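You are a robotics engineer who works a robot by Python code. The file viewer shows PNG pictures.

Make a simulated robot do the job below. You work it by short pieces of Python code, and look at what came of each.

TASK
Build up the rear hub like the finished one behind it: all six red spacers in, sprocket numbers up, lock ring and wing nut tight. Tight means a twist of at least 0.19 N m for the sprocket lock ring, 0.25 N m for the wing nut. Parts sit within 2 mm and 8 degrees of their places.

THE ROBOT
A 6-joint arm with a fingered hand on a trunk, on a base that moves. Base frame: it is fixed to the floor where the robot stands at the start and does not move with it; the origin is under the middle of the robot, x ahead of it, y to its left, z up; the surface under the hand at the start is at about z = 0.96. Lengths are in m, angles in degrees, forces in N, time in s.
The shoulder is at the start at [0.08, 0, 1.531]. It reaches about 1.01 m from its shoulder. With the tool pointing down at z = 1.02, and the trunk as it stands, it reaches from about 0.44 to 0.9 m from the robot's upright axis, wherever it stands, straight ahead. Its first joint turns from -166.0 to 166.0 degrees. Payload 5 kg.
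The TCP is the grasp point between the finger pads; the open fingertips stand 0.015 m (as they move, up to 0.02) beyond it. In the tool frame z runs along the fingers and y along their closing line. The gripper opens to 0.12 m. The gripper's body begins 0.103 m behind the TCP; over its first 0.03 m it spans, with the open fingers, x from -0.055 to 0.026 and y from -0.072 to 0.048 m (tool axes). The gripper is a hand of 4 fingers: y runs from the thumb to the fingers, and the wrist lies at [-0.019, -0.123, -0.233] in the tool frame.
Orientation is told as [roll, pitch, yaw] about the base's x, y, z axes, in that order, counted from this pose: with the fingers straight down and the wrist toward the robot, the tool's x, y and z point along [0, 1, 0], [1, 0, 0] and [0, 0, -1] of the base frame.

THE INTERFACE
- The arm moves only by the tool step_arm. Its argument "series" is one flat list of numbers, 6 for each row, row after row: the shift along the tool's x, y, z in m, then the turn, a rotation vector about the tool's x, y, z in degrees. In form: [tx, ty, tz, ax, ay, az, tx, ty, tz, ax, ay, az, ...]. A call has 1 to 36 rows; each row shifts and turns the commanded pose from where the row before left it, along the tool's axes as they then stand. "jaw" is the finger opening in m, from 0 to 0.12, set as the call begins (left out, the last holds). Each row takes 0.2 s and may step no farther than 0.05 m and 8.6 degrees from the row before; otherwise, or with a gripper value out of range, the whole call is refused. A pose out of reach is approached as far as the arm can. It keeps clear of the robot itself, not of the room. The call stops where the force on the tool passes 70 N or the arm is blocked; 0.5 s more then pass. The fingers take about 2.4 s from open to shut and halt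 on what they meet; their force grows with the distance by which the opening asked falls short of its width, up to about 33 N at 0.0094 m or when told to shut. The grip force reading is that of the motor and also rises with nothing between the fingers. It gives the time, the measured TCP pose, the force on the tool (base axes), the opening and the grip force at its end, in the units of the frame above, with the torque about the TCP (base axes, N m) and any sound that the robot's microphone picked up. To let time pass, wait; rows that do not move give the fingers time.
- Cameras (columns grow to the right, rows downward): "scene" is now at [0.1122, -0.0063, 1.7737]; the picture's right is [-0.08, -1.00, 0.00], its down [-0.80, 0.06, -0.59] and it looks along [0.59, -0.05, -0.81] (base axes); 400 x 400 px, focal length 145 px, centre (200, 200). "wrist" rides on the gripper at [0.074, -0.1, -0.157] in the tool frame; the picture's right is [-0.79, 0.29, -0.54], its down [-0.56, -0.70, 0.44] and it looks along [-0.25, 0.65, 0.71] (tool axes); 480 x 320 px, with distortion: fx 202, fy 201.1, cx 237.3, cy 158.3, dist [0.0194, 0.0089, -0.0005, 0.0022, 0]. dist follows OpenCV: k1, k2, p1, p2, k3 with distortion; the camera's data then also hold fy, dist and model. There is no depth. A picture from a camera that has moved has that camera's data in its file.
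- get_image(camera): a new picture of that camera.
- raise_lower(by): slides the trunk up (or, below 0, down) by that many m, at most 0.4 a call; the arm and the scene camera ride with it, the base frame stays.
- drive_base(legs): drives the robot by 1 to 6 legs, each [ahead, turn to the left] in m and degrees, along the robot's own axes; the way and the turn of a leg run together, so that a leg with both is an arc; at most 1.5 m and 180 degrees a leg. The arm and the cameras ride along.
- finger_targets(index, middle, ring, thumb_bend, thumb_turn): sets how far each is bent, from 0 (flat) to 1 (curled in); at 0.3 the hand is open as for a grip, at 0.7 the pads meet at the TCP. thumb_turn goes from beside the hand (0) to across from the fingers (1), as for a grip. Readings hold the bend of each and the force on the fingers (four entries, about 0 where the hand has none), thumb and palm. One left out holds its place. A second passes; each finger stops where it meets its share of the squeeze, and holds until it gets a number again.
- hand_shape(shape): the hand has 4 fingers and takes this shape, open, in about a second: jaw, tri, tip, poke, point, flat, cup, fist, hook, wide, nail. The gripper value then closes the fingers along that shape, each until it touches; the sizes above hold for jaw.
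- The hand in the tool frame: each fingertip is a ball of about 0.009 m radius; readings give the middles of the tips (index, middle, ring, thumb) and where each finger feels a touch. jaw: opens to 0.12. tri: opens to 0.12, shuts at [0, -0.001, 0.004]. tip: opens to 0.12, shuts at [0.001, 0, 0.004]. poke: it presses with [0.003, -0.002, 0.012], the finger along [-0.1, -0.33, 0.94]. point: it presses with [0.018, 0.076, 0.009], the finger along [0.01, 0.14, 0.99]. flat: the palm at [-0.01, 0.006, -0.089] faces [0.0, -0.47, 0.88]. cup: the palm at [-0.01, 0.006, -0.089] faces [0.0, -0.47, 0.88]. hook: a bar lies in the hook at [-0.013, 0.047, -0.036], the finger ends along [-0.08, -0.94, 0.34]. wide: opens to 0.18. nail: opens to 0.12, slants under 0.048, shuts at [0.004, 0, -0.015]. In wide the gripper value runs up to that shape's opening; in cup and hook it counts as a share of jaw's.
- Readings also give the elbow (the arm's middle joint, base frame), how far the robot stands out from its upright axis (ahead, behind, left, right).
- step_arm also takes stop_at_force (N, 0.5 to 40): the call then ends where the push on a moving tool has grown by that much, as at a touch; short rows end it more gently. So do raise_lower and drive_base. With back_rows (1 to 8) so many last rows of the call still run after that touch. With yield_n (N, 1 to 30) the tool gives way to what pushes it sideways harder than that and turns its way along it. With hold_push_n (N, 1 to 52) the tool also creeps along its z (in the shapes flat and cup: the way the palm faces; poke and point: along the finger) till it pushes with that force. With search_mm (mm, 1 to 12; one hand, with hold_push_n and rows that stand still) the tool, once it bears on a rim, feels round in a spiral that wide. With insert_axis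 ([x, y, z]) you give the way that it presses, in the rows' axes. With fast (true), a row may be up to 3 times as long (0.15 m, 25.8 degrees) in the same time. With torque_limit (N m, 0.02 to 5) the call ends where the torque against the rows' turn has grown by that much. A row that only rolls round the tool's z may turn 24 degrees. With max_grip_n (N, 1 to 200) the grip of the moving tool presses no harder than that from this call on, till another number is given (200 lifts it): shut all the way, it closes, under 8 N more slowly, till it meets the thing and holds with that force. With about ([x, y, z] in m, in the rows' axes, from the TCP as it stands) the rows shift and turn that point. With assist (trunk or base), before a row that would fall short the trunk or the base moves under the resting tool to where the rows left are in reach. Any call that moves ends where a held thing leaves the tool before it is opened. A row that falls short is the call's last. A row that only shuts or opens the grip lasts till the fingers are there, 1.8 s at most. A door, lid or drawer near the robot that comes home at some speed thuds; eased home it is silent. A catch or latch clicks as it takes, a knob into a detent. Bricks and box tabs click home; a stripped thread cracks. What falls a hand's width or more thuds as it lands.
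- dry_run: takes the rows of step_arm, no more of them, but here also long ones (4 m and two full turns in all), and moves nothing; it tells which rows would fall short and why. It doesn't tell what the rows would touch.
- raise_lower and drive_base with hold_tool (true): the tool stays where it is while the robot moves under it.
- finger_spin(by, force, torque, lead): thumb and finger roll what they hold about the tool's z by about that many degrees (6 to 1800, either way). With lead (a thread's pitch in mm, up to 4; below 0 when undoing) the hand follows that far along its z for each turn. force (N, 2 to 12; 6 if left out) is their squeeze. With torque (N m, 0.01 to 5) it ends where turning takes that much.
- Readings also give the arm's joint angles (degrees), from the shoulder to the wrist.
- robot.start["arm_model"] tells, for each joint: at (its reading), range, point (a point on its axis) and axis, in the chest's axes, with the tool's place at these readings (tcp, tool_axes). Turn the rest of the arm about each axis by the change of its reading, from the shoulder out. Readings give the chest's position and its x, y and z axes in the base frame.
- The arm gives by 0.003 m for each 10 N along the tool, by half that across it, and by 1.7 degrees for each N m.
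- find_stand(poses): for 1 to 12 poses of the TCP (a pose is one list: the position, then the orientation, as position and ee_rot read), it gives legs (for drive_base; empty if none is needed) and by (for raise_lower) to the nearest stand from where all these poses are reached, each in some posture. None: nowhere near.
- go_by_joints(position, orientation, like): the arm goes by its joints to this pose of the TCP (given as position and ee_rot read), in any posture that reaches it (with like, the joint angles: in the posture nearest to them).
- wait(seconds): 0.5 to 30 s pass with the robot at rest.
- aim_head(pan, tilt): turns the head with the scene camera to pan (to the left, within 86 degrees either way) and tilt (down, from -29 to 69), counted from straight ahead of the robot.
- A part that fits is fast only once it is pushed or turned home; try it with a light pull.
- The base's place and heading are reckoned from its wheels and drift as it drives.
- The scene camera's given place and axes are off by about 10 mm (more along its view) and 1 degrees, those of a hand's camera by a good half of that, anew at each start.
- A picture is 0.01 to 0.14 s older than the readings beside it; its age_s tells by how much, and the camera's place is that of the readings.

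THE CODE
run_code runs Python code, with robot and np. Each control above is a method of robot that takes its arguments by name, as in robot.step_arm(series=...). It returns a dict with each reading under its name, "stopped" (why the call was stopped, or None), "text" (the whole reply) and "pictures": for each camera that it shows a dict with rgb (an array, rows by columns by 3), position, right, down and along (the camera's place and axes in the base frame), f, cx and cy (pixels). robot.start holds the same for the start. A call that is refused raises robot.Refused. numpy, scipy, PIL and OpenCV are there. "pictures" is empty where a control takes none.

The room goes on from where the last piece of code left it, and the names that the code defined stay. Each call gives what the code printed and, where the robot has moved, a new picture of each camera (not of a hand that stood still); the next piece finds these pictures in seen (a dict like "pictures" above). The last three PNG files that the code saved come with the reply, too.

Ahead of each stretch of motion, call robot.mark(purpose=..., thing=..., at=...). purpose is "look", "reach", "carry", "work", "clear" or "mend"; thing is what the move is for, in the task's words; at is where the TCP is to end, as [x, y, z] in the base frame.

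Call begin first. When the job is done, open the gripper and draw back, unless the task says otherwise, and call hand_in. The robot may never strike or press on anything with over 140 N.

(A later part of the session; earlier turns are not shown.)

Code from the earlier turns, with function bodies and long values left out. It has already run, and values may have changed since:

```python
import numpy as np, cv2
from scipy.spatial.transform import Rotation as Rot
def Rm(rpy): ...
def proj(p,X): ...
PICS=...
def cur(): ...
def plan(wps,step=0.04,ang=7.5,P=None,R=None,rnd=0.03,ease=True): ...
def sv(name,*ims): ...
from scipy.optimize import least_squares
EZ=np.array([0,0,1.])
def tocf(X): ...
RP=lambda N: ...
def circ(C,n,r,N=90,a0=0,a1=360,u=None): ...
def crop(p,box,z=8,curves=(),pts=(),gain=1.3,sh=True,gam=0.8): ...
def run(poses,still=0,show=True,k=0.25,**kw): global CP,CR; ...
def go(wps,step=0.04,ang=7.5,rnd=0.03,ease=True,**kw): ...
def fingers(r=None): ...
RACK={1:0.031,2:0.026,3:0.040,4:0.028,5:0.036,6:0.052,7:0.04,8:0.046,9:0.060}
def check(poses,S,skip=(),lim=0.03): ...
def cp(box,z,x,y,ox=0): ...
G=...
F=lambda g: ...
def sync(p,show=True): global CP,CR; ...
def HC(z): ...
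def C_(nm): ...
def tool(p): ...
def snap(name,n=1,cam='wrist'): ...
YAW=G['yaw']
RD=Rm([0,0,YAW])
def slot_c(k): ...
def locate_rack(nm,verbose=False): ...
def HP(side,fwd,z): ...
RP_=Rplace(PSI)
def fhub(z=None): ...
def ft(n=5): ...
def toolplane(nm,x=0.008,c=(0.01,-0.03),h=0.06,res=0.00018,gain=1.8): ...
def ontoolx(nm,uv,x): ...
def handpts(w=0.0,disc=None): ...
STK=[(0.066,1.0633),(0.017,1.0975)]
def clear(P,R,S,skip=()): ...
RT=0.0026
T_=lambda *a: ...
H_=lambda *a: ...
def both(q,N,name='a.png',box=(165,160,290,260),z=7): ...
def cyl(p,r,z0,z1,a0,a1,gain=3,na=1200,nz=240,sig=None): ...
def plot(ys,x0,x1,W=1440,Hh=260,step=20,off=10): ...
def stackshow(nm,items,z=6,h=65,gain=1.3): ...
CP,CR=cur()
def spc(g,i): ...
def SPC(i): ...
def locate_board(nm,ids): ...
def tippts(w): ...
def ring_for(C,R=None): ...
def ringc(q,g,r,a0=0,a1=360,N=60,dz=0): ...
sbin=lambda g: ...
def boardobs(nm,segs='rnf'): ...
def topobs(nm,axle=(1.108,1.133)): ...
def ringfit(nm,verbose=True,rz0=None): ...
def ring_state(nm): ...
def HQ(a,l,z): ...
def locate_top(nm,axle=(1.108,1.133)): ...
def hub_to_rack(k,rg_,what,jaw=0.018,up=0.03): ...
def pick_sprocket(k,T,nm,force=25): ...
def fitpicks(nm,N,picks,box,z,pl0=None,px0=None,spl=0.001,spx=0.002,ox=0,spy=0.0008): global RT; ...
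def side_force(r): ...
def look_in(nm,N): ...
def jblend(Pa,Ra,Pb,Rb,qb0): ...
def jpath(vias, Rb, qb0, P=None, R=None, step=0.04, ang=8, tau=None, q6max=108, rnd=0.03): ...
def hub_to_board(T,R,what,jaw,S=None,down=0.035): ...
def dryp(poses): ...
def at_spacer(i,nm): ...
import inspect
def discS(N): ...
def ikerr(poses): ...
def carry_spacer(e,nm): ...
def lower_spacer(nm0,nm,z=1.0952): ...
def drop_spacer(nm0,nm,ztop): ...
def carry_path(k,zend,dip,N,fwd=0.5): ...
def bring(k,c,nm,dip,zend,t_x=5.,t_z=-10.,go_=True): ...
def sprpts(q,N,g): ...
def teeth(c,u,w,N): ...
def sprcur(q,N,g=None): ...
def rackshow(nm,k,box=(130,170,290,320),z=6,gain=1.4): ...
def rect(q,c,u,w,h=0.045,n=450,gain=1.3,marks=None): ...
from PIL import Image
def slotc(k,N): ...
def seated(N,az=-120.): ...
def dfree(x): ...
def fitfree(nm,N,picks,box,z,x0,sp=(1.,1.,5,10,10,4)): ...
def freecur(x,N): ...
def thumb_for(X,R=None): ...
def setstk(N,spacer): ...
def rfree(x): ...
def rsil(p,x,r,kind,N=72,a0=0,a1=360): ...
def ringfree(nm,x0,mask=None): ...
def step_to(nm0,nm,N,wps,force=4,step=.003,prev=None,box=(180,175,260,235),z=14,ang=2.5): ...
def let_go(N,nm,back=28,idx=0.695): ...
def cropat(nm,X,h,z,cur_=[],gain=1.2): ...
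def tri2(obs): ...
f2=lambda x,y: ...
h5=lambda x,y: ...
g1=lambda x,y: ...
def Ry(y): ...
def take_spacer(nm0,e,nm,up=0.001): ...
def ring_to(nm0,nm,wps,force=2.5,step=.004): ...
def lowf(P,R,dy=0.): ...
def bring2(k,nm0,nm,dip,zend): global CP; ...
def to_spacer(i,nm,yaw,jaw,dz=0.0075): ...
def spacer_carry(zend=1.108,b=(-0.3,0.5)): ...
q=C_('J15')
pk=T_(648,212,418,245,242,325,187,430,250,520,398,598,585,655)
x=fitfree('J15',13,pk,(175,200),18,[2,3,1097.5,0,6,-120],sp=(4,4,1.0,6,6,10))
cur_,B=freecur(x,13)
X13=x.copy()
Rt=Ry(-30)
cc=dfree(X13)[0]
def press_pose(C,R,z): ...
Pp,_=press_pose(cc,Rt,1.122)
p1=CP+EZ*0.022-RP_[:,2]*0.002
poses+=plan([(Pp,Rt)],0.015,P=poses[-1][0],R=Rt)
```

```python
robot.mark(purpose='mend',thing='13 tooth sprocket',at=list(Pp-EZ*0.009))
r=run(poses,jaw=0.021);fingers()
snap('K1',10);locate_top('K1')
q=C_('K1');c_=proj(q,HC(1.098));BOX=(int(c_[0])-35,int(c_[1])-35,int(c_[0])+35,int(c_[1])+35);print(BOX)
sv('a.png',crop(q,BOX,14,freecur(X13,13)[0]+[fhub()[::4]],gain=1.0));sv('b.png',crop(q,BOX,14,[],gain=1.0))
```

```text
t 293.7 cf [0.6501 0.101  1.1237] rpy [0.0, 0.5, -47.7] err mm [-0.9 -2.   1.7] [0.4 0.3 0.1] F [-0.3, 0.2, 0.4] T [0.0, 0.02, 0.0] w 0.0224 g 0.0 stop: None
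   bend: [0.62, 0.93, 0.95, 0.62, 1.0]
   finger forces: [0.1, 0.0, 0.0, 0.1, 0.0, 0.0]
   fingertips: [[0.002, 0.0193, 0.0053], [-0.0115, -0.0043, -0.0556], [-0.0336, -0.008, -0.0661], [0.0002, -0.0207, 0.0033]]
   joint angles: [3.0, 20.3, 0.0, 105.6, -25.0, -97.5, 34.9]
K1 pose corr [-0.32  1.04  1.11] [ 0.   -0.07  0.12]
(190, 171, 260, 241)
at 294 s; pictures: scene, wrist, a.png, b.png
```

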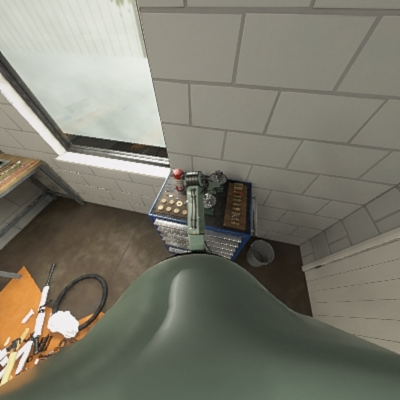

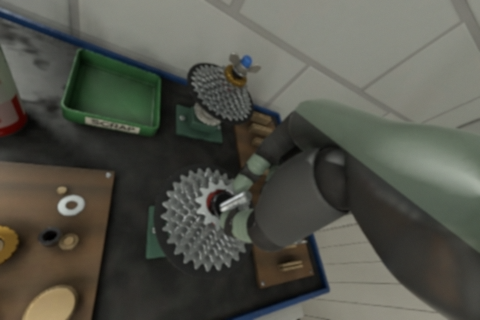

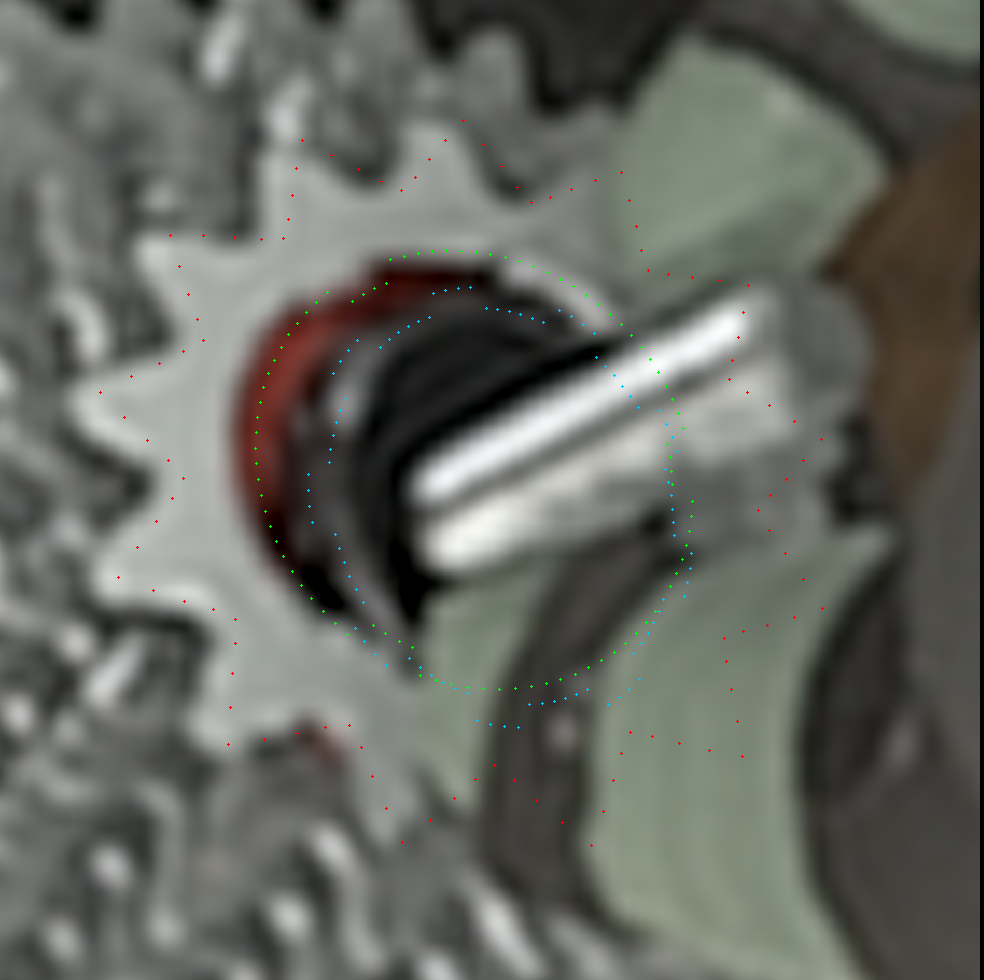

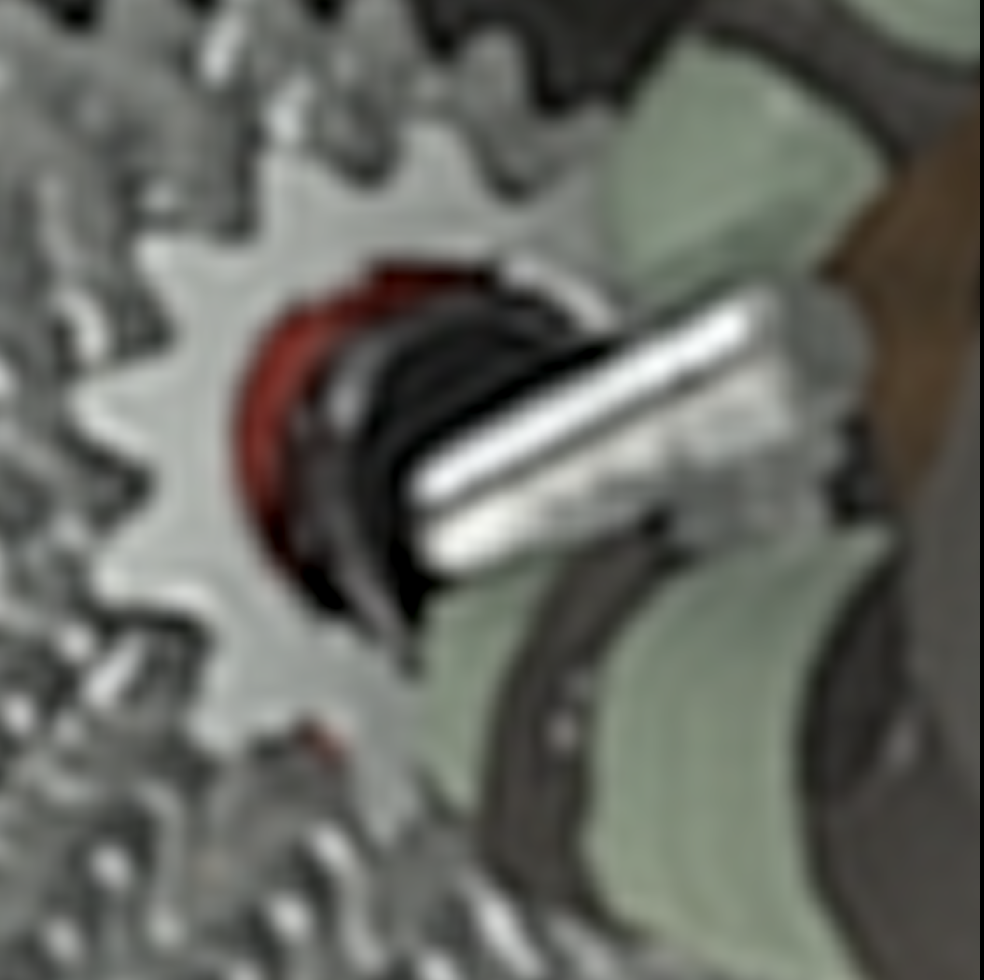

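```python
def fitmulti(N,sets,x0,sp=(4,4,1.5,6,6,10),dzt=0.):
    x0=np.array(x0,float);D=[(C_(nm),np.array([cp(box,z,x,y) for kk,x,y in pk])) for nm,pk,box,z in sets]
    def res(x):
        c,u,w,up=dfree(x[:6]);A=np.radians(-90+(np.arange(N)+.5)*360/N);X=c+up*dzt+(RP(N)+RT+x[6]/1000)*(np.cos(A)[:,None]*u+np.sin(A)[:,None]*w);e=[]
        for q,P in D:
            F_=proj(q,X)
            for uv in P:
                d=F_-uv;e+=list(d[np.argmin((d**2).sum(1))]/0.55)
        e=np.array(e);e=np.sign(e)*np.sqrt(2*(np.sqrt(1+e*e)-1));return np.r_[e,(x[:6]-x0)/sp,x[6]/0.4]
    o=least_squares(res,np.r_[x0,0]);print(o.x.round(2),'cost',round(o.cost,1),o.fun.round(1));return o.x[:6]
pkK=T_(432,118,278,138,140,238,72,398,98,588,208,748,392,838)
x=fitmulti(13,[('K1',pkK,(190,171),14)],[1,4,1097.5,0,11,-122],sp=(4,4,1.,6,6,10))
x=fitmulti(13,[('K1',pkK,(190,171),14),('J15',pk,(175,200),18)],[1,4,1097.5,0,11,-122])
X13=x.copy()
sv('a.png',crop(q,BOX,14,freecur(X13,13)[0]+[circ(HC(1.0921),EZ,.0215,60),circ(HC(G['z4']),EZ,.005,16),circ(HC(1.0975),EZ,.0135,40)],gain=1.0))
sv('b.png',crop(q,(150,150,290,290),7,[seated(28)[0],circ(HC(G['z4']),EZ,.005,16)],gain=1.2))
```

```text
[   0.88    5.16 1097.54   -0.67   12.92 -122.26    0.07] cost 1.0 [ 0.2 -0.3 -0.7  0.3  0.2  0.2  0.4  0.  -0.1 -0.5  0.4 -0.  -0.4  0.4 -0.   0.3  0.  -0.1  0.3 -0.   0.2]
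[   0.63    4.8  1097.25    0.75   12.96 -123.32    0.19] cost 5.0 [ 0.6  0.8 -0.3  0.9  0.5  0.4  0.5 -0.1 -0.2 -0.6  0.1  0.1 -0.8  0.8 -1.1  0.5 -1.2 -0.1  0.1 -0.3  0.4 -0.4 -0.1  0.8 -0.5  0.9  0.  -0.3 -0.1  0.2 -0.2
  0.1  0.3 -0.1  0.5]
at 294 s; pictures: a.png, b.png
```

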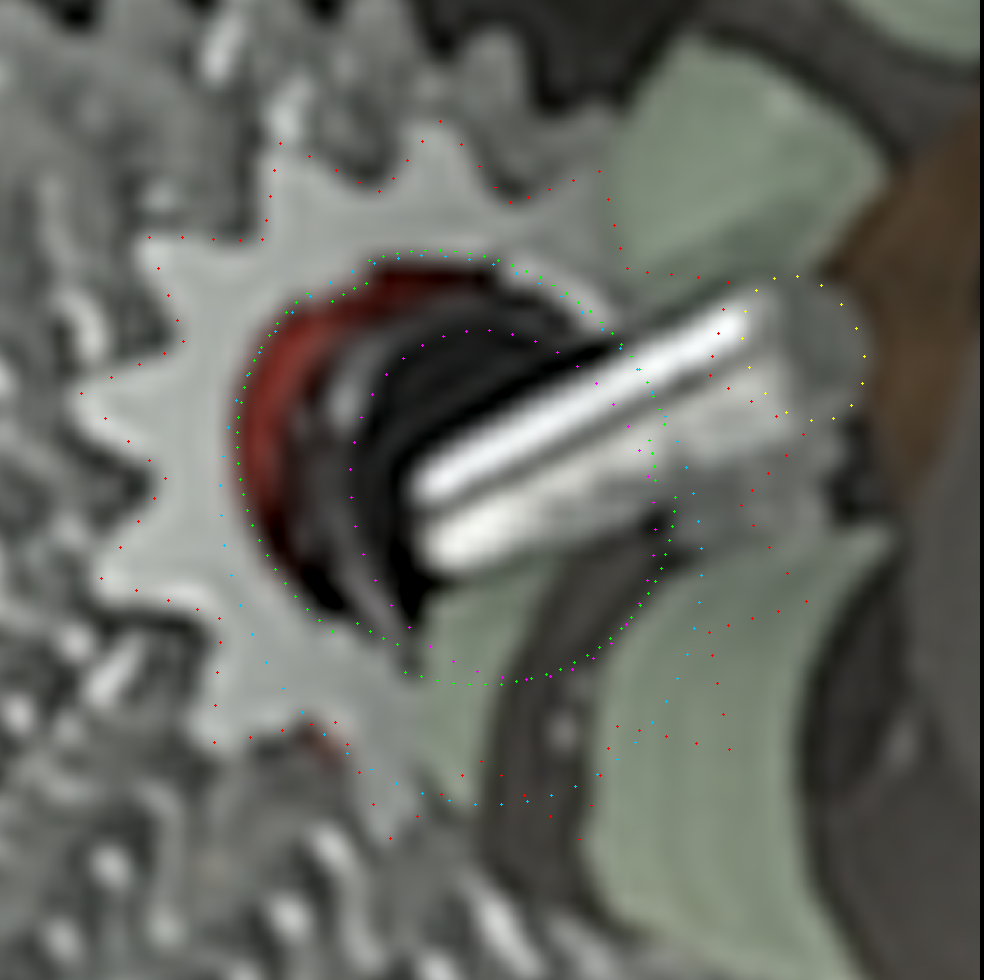

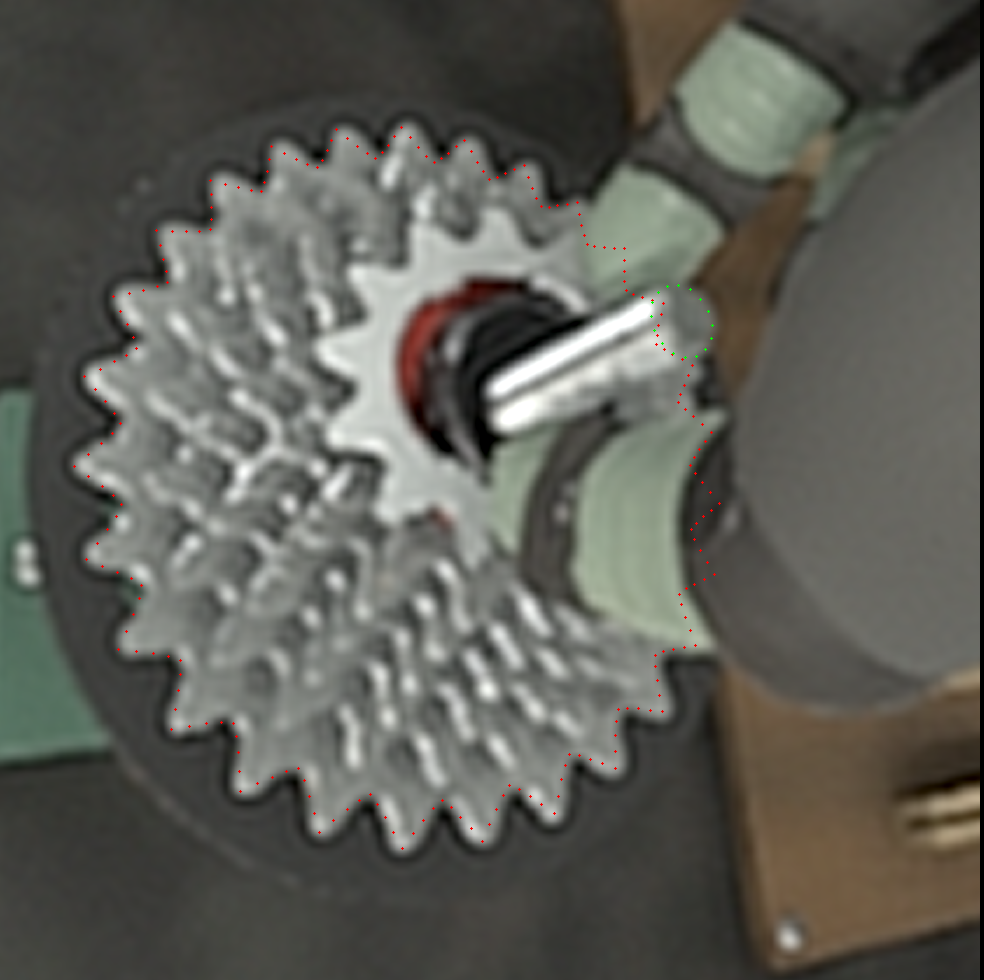

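```python
sync(PICS['K1'])
cc=dfree(X13)[0]
Pp,_=press_pose(cc,Rt,1.1185)
r=go([(Pp,Rt),(Pp-EZ*0.008,Rt)],step=0.003,rnd=0.001,stop_at_force=2.0);fingers()
snap('K2',10);locate_top('K2');P,R=tool(PICS['K2']);print('disc centre in tool',(R.T@(cc-P)*1000).round(1))
q=C_('K2');c_=proj(q,HC(1.098));BOX=(int(c_[0])-35,int(c_[1])-35,int(c_[0])+35,int(c_[1])+35);print(BOX)
sv('a.png',crop(q,BOX,14,freecur(X13,13)[0],gain=1.0))
```

```text
cam-pose minus cmd [-1.73  0.6   0.78] [0.15 0.34 0.07]
t 295.3 cf [0.653  0.1026 1.1177] rpy [-0.1, -0.2, -47.7] err mm [ 1.8 -2.5  7.2] [-0.2 -0.1  0.1] F [-0.5, -0.8, 1.4] T [-0.03, -0.04, 0.0] w 0.0217 g 0.0 stop: stopped in row 5: the force on the tool changed by as much as was asked; the commanded pose now lies on the row's line, as far along as the tool got
   bend: [0.62, 0.93, 0.95, 0.62, 1.0]
   finger forces: [0.5, 0.0, 0.1, 0.1, 0.3, 0.1]
   fingertips: [[0.0029, 0.0193, 0.0057], [-0.0115, -0.0043, -0.0556], [-0.0336, -0.008, -0.0661], [0.0002, -0.0207, 0.0033]]
   touch: [[-0.0048, 0.0194, 0.0138], -, -, -]
   joint angles: [2.7, 19.9, 0.0, 104.8, -25.6, -95.8, 35.7]
K2 pose corr [-0.64  1.14  0.44] [0.   0.   0.07]
disc centre in tool [ 3.9  0.3 19.6]
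(195, 172, 265, 242)
at 295 s; pictures: scene, wrist, a.png
```

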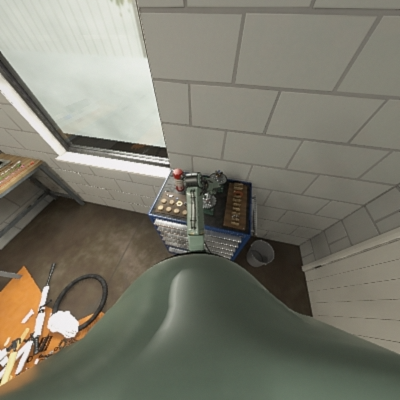

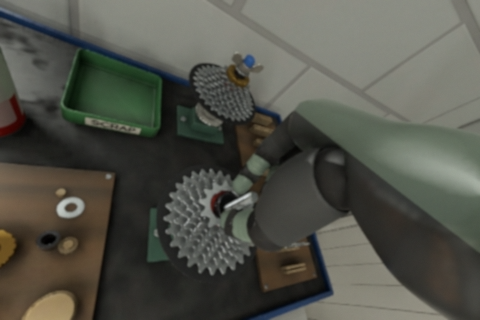

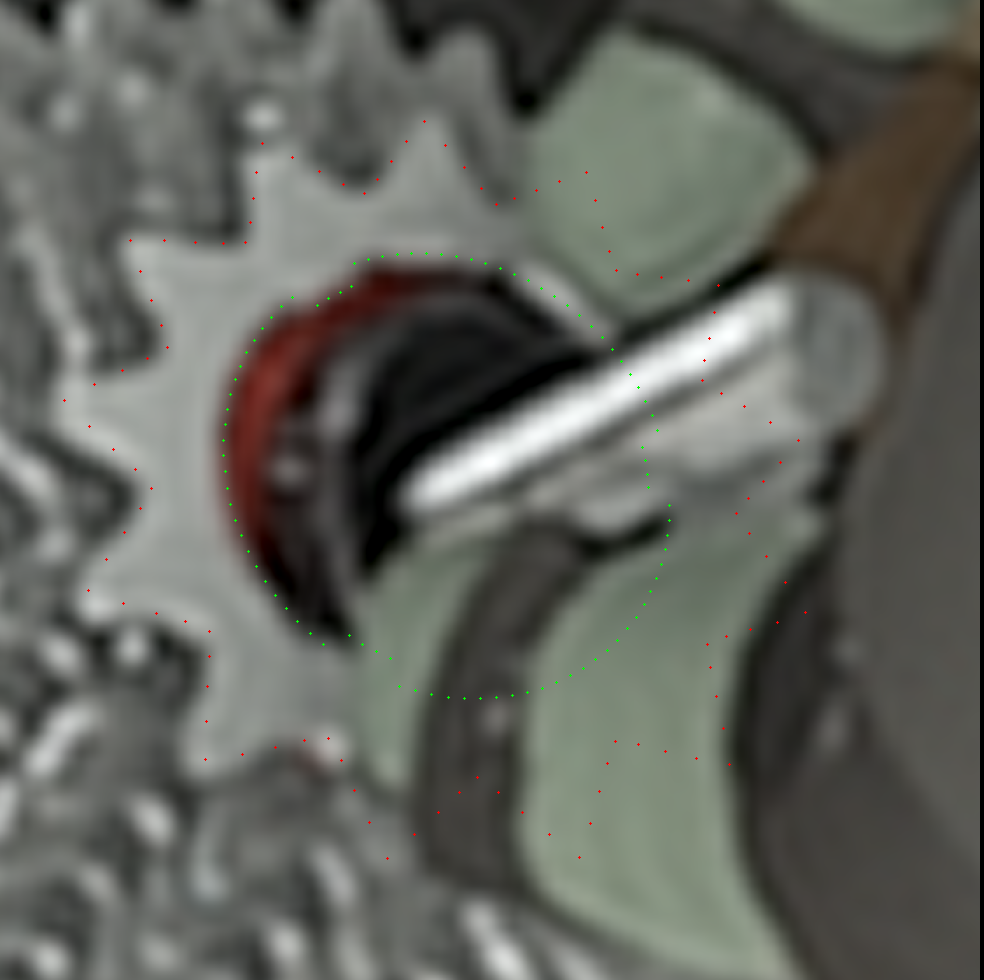

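```python
def drag(nm0,cfrom,daz,cto,push=3,pre=3,post=3,nrow=4,**kw):
    global CP,CR
    sync(PICS[nm0]);P0,R0=CP.copy(),CR.copy();poses=[(P0,R0)]*pre
    for f in np.arange(1,nrow+1)/nrow:
        Rz=Rot.from_rotvec([0,0,np.radians(daz*f)]).as_matrix()
        poses.append((P0+(Rz-np.eye(3))@((P0-cfrom)*[1,1,0])+f*(cto-cfrom)*[1,1,0],Rz@R0))
    r=run(poses,still=post,hold_push_n=push,**kw);print(r['text'][:300]);fingers();return r
def toplook(nm,N,x):
    snap(nm,10);locate_top(nm);q=C_(nm);c_=proj(q,HC(1.098));B=(int(c_[0])-35,int(c_[1])-35,int(c_[0])+35,int(c_[1])+35);print(B,'TCP z',tool(PICS[nm])[0][2].round(4))
    sv('a.png',crop(q,B,14,freecur(x,N)[0],gain=1.0));return B
robot.mark(purpose='mend',thing='13 tooth sprocket',at=list(CP-RP_[:,2]*0.005-EZ*0.005))
r=drag('K2',cc,2.8,HP(-0.1,-0.3,1.097))
B=toplook('K3',13,[0,0,1098.4,0,0,-120])
```

```text
cam-pose minus cmd [-0.97  1.75 -0.87] [-0.   -0.    0.04]
t 297.6 cf [0.6499 0.0991 1.1165] rpy [0.1, -0.5, -45.0] err mm [ 1.1 -1.1 -0.3] [-0.1 -0.4 -0.1] F [0.4, 0.9, 2.2] T [-0.03, -0.05, 0.02] w 0.0226 g 0.0 stop: None
clock: 297.6
position: [0.6491, -0.1044, 1.1165]
ee_rot: [0.1, -0.5, -45.0]
ft_force: [0.4, 0.9, 2.2]
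mean force: [1.02, 0.6, 2.93]
ft_torque: [-0.03, -0.05, 0.02]
width: 0.0226
gripper_force: 0.0
shape: tip
bend: [0.62, 0.93, 0.95, 0.62, 1.0]
finger forces: [2.5, 0.0, 0.0, 0.0, 0.1, 0.0]
fingertips
   bend: [0.62, 0.93, 0.95, 0.62, 1.0]
   finger forces: [2.5, 0.0, 0.0, 0.0, 0.1, 0.0]
   fingertips: [[0.001, 0.0197, 0.0051], [-0.0115, -0.0043, -0.0556], [-0.0336, -0.008, -0.0661], [0.0002, -0.0207, 0.0033]]
   touch: [[-0.0004, 0.0208, 0.015], -, -, -]
   joint angles: [3.7, 18.7, 0.0, 106.4, -23.8, -94.7, 32.9]
K3 pose corr [ 0.01  0.73 -0.37] [-0.01 -0.01  0.03]
(191, 169, 261, 239) TCP z 1.1164
at 298 s; pictures: scene, wrist, a.png
```

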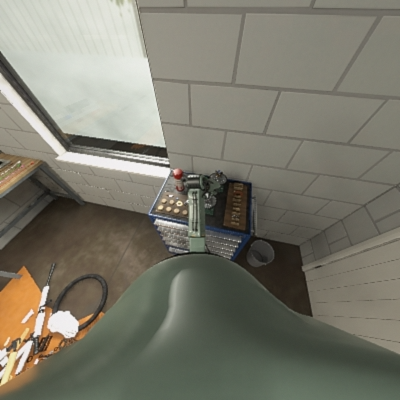

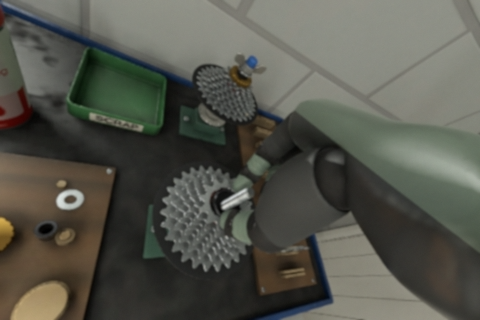

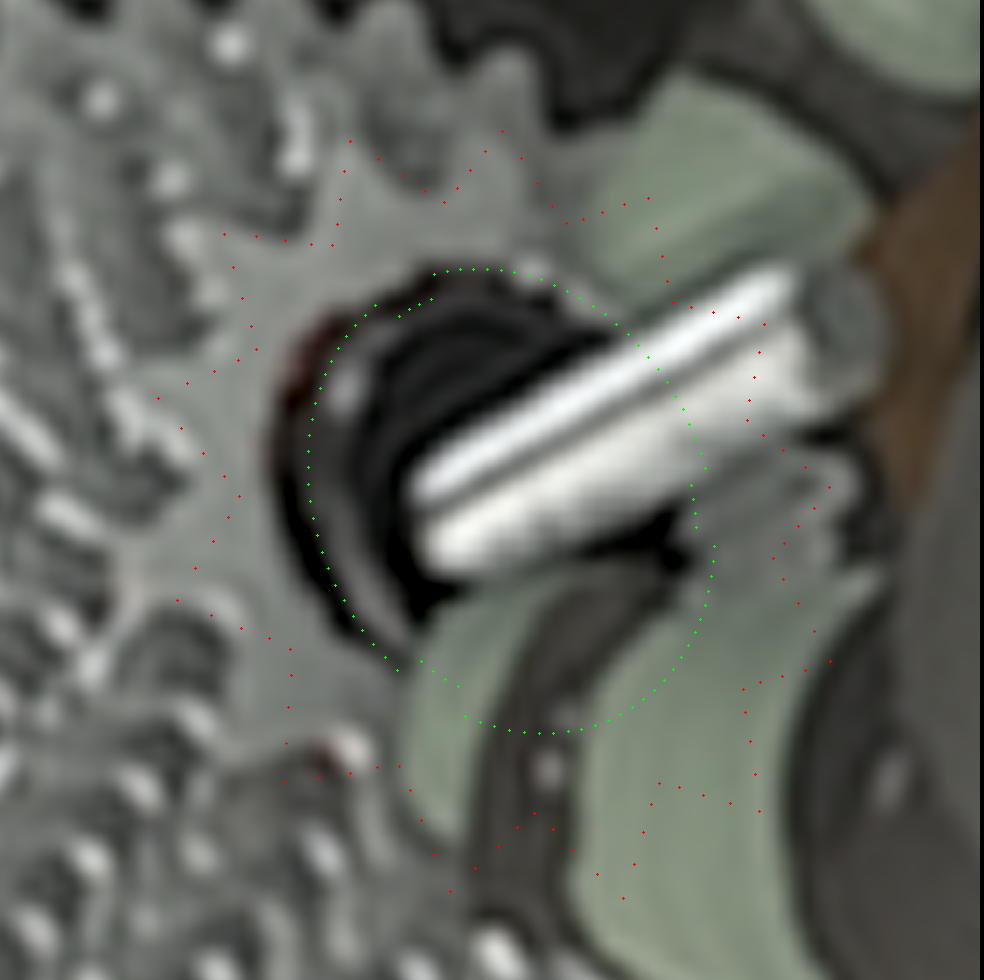

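```python
q=C_('K3')
im=np.array(crop(q,(195,172,250,236),17,[],gain=1.0)).astype(float);im=np.clip((im-60)*2.0,0,255).astype(np.uint8);Image.fromarray(im).save('a.png')
```

```text
at 298 s; pictures: a.png
```

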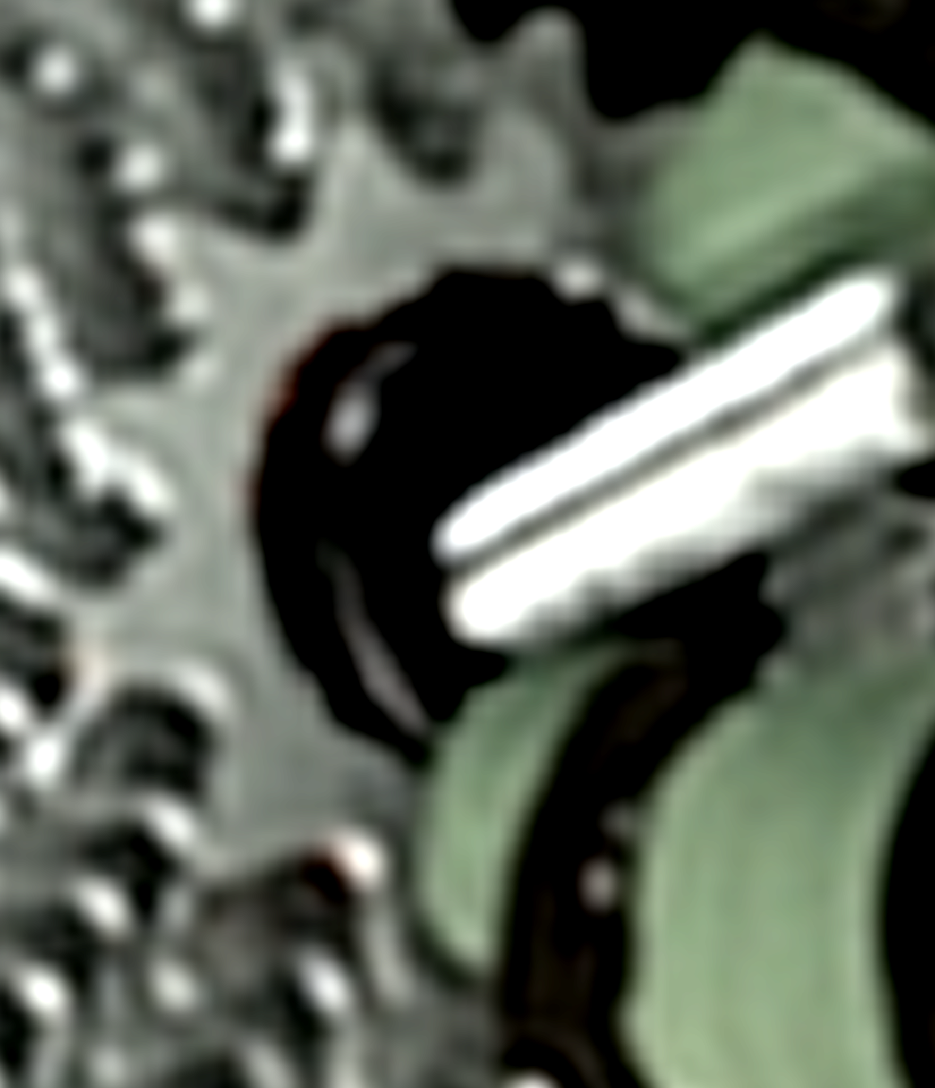

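```python
pkK=T_(520,112,355,112,165,218,80,402,80,660,208,868,398,995)
for d0 in(0,8):
    x=fitmulti(13,[('K3',pkK,(195,172),17)],[0,3,1098.2,0,d0,-116],sp=(4,4,.7,5,6,10))
X13=x.copy();cur_,Bb=freecur(x,13);print([(a,round(float(Bb[a//4,2]),4),round(float(np.linalg.norm((Bb[a//4]-HC(0))[:2])),4)) for a in range(0,360,30)])
sv('a.png',crop(q,(195,172,250,236),17,cur_+[fhub()[::3]],gain=1.2))
P,R=tool(PICS['K3']);print('index contact',((P+R@np.array([0,0.0208+.0015,0.017])-HC(0))@RP_[:,[0,2]]*1000).round(1))
```

```text
[  -0.55    2.37 1098.06   -1.28    2.42 -123.32   -0.26] cost 4.7 [ 0.4 -0.3 -1.7  0.1  0.6 -0.3 -0.4  0.4  0.5 -1.4 -0.4 -0.   0.4  1.3 -0.1 -0.2 -0.2 -0.3  0.4 -0.7 -0.7]
[  -0.29    2.22 1098.09   -1.53    4.33 -123.58   -0.22] cost 4.8 [ 0.7 -0.3 -1.7  0.2  0.4 -0.1 -0.6  0.5  0.4 -1.4 -0.5 -0.3  0.6  1.1 -0.1 -0.2 -0.2 -0.3 -0.6 -0.8 -0.5]
[(0, 1.0985, 0.0153), (30, 1.0985, 0.0137), (60, 1.0983, 0.0161), (90, 1.0978, 0.0172), (120, 1.097, 0.0183), (150, 1.0965, 0.0174), (180, 1.0959, 0.0196), (210, 1.0958, 0.0195), (240, 1.0961, 0.0189), (270, 1.0967, 0.0164), (300, 1.0974, 0.0169), (330, 1.098, 0.016)]
index contact [21.5 -3.3]
at 298 s; pictures: a.png
```

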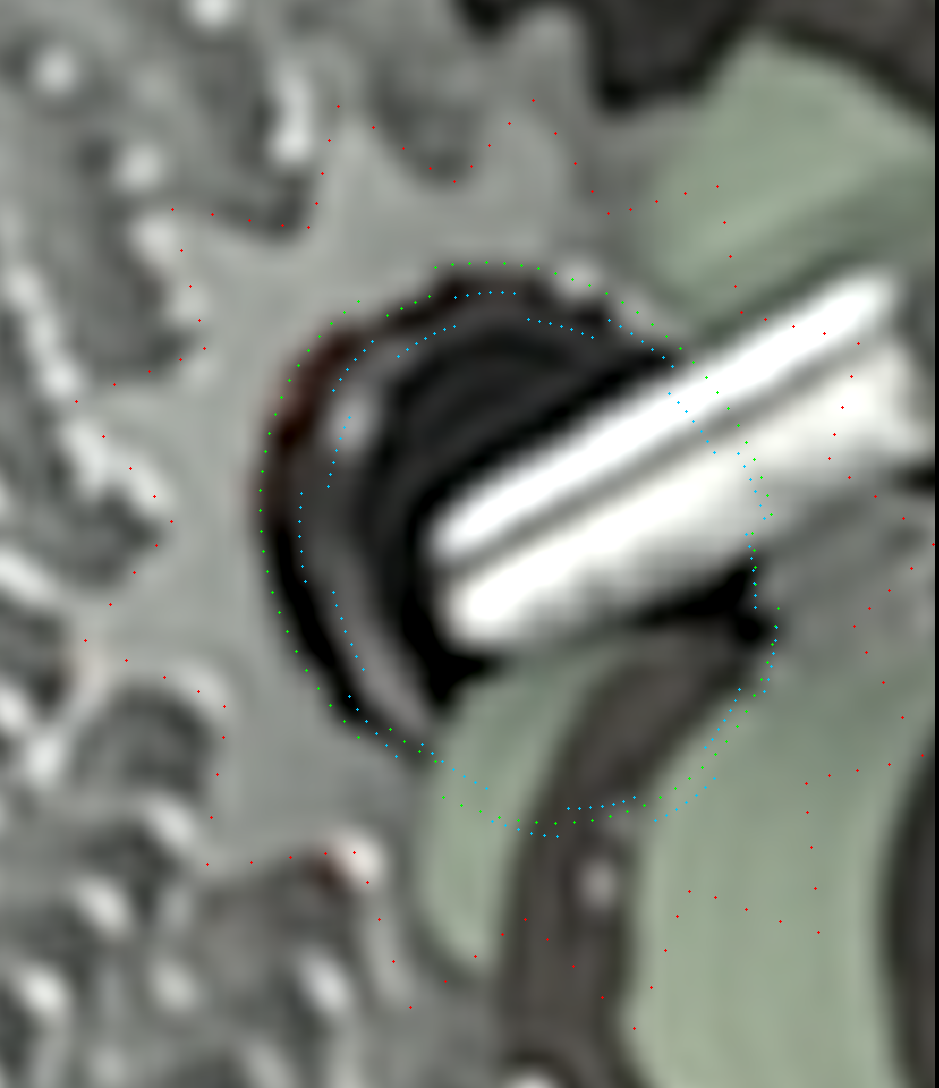

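```python
sync(PICS['K3']);cc=dfree(X13)[0]
piv=CP+CR@np.array([0,0.022,0.017])
Rx=CR@Rot.from_rotvec([np.radians(-2.6),0,0]).as_matrix()@CR.T
P0,R0=piv+Rx@(CP-piv),Rx@CR
poses=[(P0,R0)]*3
def mv(f,d,daz=3.6):
    Rz=Rot.from_rotvec([0,0,np.radians(daz*f)]).as_matrix();return P0+(Rz-np.eye(3))@((P0-cc)*[1,1,0])+(RP_[:,0]*0.3*d/3-RP_[:,2]*d)/1000,Rz@R0
poses+=[mv(.5,.5),mv(1,1.),mv(1,1.6),mv(1,2.2),mv(1,2.8),mv(1,3.4)]
r=run(poses,still=2,hold_push_n=5);fingers()
B=toplook('K4',13,[0,0,1098.4,0,0,-120])
```

```text
cam-pose minus cmd [-1.73  1.41 -0.1 ] [-0.02  0.04  0.07]
t 300.3 cf [0.6464 0.0957 1.1132] rpy [0.0, -2.9, -41.5] err mm [-0.1 -1.1 -2.2] [ -1.   -2.8 -45.1] F [-0.9, 1.0, 5.6] T [0.01, 0.01, -0.02] w 0.0164 g 2.4 stop: None
   bend: [0.69, 0.97, 0.99, 0.65, 1.0]
   finger forces: [3.1, 0.0, 0.0, 0.1, 2.3, 0.0]
   fingertips: [[0.0021, 0.0123, 0.0026], [-0.0112, -0.0038, -0.0641], [-0.0331, -0.0072, -0.0721], [0.0003, -0.0141, 0.0016]]
   touch: [[-0.001, 0.01, 0.0098], -, -, [-0.0017, -0.0162, 0.0137]]
   joint angles: [4.0, 16.4, 0.0, 108.4, -23.0, -91.1, 30.0]
K4 pose corr [-0.83  1.15 -0.26] [-0.   -0.03  0.06]
(190, 166, 260, 236) TCP z 1.1143
at 300 s; pictures: scene, wrist, a.png
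```

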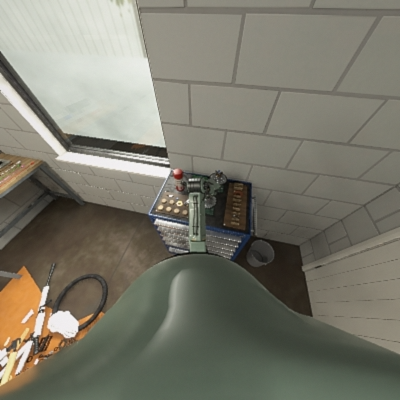

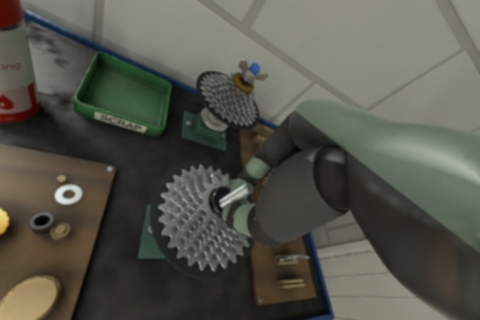

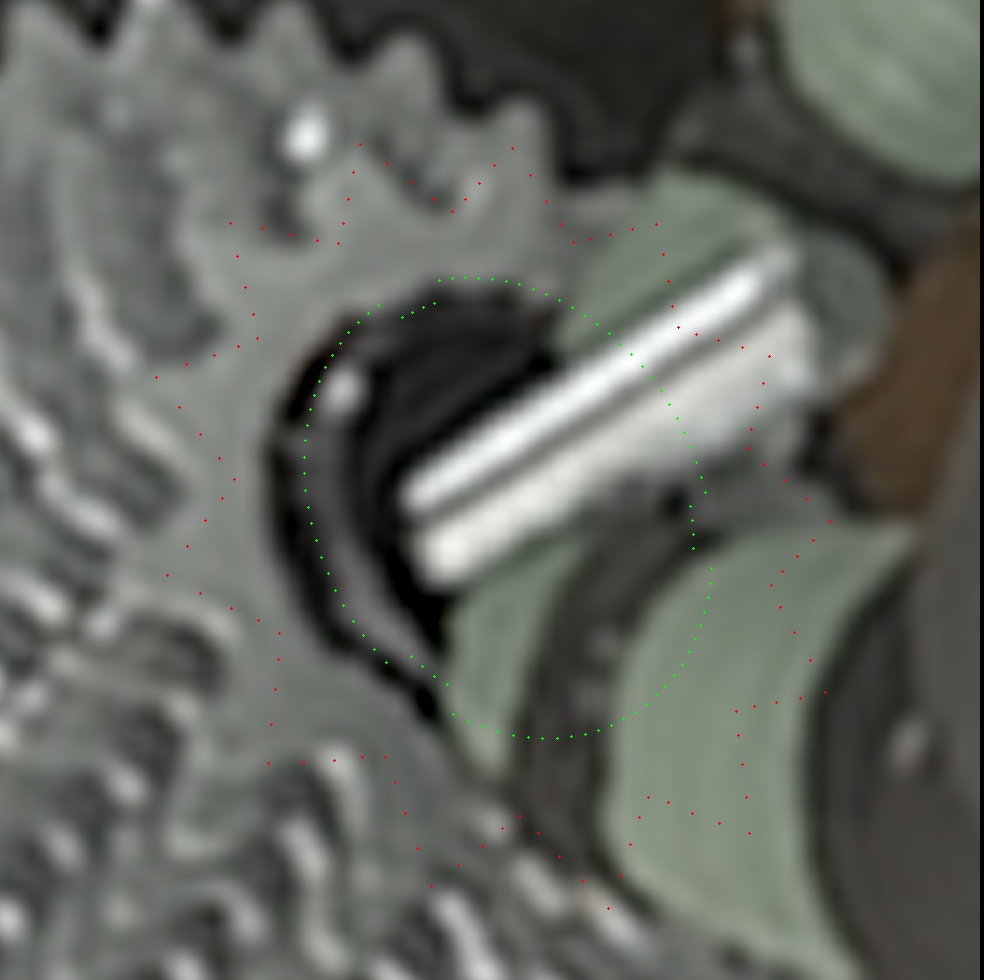

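```python
import types
used={}
for k,v in list(globals().items()):
    if isinstance(v,types.FunctionType):
        def names(co):
            s=set(co.co_names)
            for c_ in co.co_consts:
                if isinstance(c_,types.CodeType): s|=names(c_)
            return s
        for n_ in names(v.__code__):
            if n_ in globals() and not callable(globals()[n_]) and not isinstance(globals()[n_],types.ModuleType): used.setdefault(n_,[]).append(k)
print({k:v[:4] for k,v in used.items()})
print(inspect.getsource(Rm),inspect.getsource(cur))
```

```text
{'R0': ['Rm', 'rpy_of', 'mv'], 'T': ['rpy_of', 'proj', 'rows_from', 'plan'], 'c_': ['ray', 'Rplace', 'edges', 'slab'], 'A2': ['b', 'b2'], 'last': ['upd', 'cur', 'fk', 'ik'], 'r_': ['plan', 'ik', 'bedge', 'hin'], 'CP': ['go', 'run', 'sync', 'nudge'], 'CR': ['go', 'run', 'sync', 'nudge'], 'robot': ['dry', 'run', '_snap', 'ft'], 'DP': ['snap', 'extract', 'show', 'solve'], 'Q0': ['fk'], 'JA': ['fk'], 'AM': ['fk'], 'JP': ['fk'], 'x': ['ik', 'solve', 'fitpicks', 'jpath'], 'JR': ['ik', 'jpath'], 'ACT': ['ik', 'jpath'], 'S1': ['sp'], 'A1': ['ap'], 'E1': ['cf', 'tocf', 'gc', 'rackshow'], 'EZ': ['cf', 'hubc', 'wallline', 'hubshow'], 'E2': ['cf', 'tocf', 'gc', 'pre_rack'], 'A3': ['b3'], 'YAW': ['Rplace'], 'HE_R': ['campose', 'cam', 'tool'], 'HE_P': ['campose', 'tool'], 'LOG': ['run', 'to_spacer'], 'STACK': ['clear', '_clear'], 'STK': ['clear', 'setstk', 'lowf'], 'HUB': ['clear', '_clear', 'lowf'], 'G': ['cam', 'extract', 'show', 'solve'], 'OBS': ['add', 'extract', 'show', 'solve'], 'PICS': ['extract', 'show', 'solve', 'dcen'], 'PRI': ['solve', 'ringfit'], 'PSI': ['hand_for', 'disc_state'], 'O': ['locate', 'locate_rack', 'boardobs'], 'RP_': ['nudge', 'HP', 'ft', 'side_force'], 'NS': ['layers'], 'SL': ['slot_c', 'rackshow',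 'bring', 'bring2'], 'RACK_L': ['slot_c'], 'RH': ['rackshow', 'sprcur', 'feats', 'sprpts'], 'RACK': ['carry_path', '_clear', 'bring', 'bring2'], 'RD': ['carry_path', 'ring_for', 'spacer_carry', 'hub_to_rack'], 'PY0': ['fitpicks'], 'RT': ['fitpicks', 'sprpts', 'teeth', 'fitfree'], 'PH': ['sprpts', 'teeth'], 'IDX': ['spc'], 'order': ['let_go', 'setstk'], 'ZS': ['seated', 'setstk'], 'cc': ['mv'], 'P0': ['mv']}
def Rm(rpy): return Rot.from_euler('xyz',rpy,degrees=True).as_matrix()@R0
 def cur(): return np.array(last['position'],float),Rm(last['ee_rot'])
at 300 s; pictures: none, as the robot has not moved
```

```python
R0=np.array([[0,1,0],[1,0,0],[0,0,-1.]]).T
print(np.abs(Rm([0,0,YAW])-RD).max())
CP,CR=cur()
snap('K4',10);locate_top('K4');sync(PICS['K4'])
q=C_('K4')
im=np.array(crop(q,(195,172,250,236),17,seated(13)+[fhub()[::3]],gain=1.0)).astype(float);im=np.clip((im-50)*1.8,0,255).astype(np.uint8);Image.fromarray(im).save('a.png')
```

```text
0.0
K4 pose corr [-0.83  1.16 -0.25] [-0.01 -0.03  0.06]
cam-pose minus cmd [-0.1   1.76  1.08] [ 0.03 -0.06  0.06]
at 300 s; pictures: a.png
```

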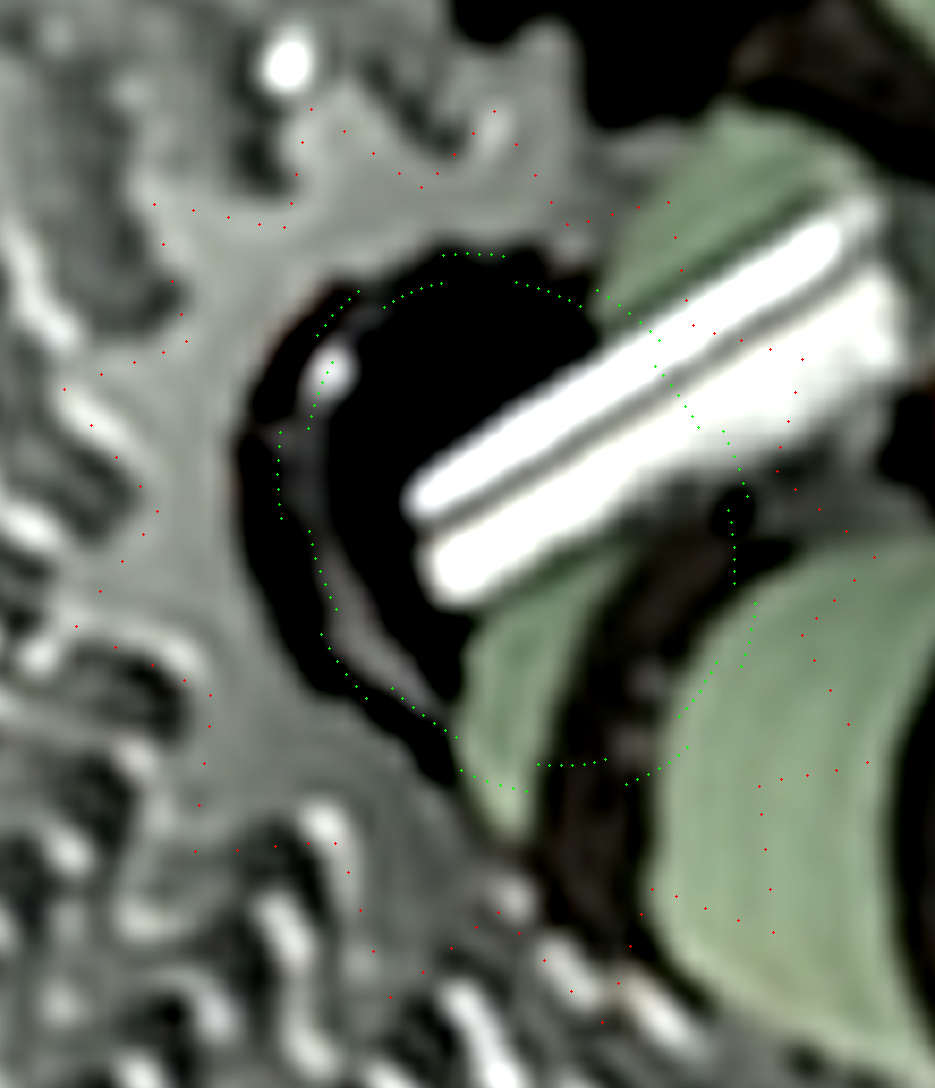

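```python
pkK=T_(505,95,340,82,140,178,52,385,70,625,195,850,390,992)
x=fitmulti(13,[('K4',pkK,(195,172),17)],[0,0,1094,0,0,-120],sp=(.7,.7,3,6,6,5))
cur_,Bb=freecur(x,13);print([(a,round(float(Bb[a//4,2]),4)) for a in range(0,360,30)])
im=np.array(crop(q,(195,172,250,236),17,cur_,gain=1.0)).astype(float);im=np.clip((im-50)*1.8,0,255).astype(np.uint8);Image.fromarray(im).save('a.png')
```

```text
[   0.12    0.41 1095.34   -2.51    0.89 -119.66    0.24] cost 4.8 [ 0.1 -0.7 -1.9  0.7  1.2  1.2  0.8 -0.4 -0.  -0.2 -0.5 -0.   0.   0.2  0.2  0.6  0.4 -0.4  0.1  0.1  0.6]
[(0, 1.0947), (30, 1.095), (60, 1.0952), (90, 1.0952), (120, 1.095), (150, 1.0946), (180, 1.0942), (210, 1.0938), (240, 1.0936), (270, 1.0937), (300, 1.0939), (330, 1.0943)]
at 300 s; pictures: a.png
```

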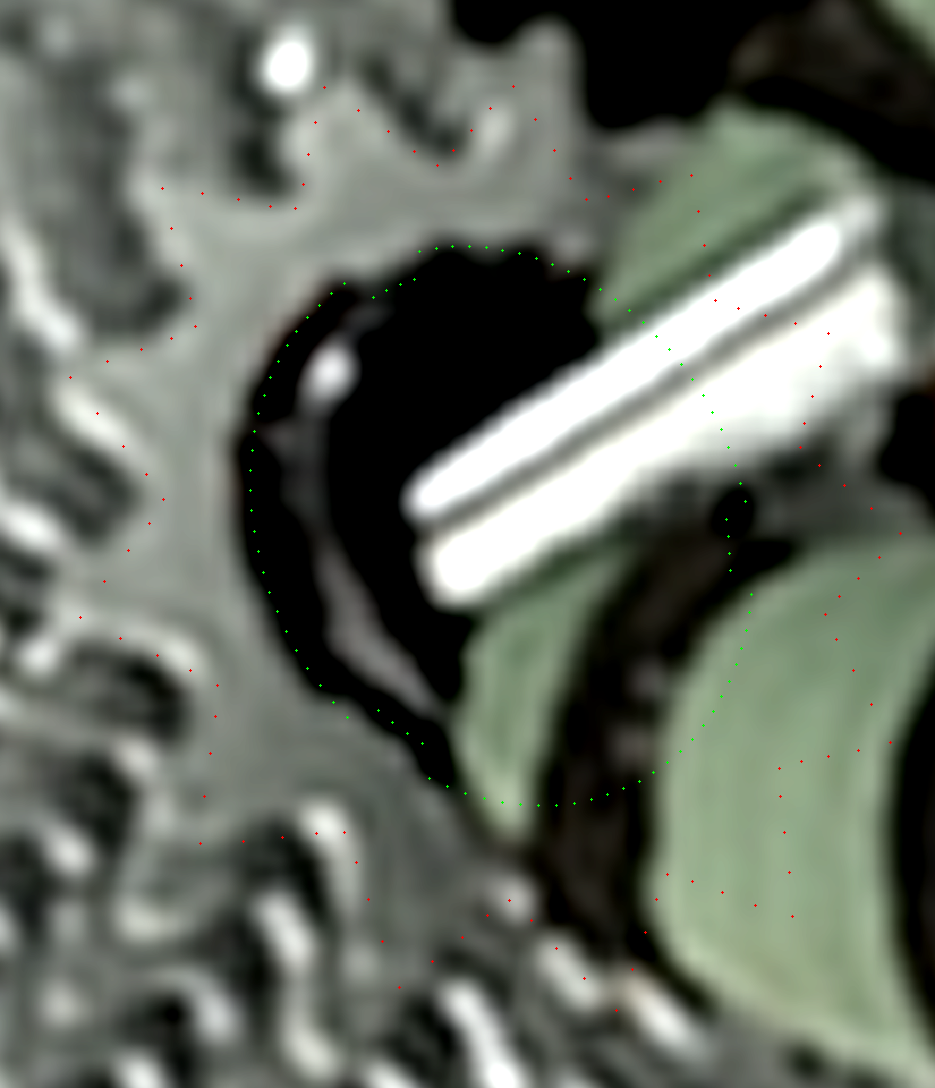

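```python
setstk(13,False)
robot.mark(purpose='clear',thing='13 tooth sprocket',at=list(np.r_[CP[:2],1.158]))
T=hub_to_rack(2,0.0205,'11 tooth sprocket',jaw=0.022,up=0.035)
snap('K5',10);locate_rack('K5');sv('a.png',rackshow('K5',2,box=(170,175,270,265),z=10));print(RACK)
P,R=tool(PICS['K5']);print((R.T@(slot_c(2)-P)*1000).round(1))
q=C_('K5');sv('b.png',crop(q,(0,0,180,110),6,[seated(N)[0] for N in(28,19,15,13)]+[fhub()[::4]],gain=1.2))
```

```text
t 301.2 cf [0.6478 0.0954 1.1575] rpy [0.1, -3.0, -41.6] err mm [ 1.4 -2.5 -0.5] [-0.  -0.1 -0.2] F [0.5, 1.3, 0.1] T [-0.02, 0.02, -0.01] w 0.0224 g 0.1 stop: None
rows 8 near: {'hub': (0.026, 0), 's2': (0.024, 7)} ik err 0.0 q end [ 37.  11.   0. 106.  11. -82. -17.] max dq [7. 2. 0. 4. 8. 5. 9.]
t 303.3 cf [ 0.6132 -0.0975  1.0491] rpy [-0.1, 0.0, -17.6] err mm [ 0.9 -0.8 -1.8] [-0.1  0.   0.2] F [-0.5, -0.2, 0.9] T [0.02, -0.01, -0.02] w 0.0247 g 0.1 stop: None
   bend: [0.62, 0.93, 0.95, 0.62, 1.0]
   finger forces: [0.0, 0.0, 0.0, 0.0, 0.0, 0.0]
   fingertips: [[0.0011, 0.0203, 0.0051], [-0.0125, -0.0041, -0.0561], [-0.0333, -0.0074, -0.0654], [0.0008, -0.021, 0.0023]]
   joint angles: [36.7, 11.2, 0.0, 105.2, 11.5, -81.2, -17.3]
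K5 pose corr [ 0.01  0.49 -0.44] [0.04 0.04 0.03]
{2: 0.026, 7: 0.04}
[ 1.8  0.4 56.2]
at 303 s; pictures: scene, wrist, a.png, b.png
```

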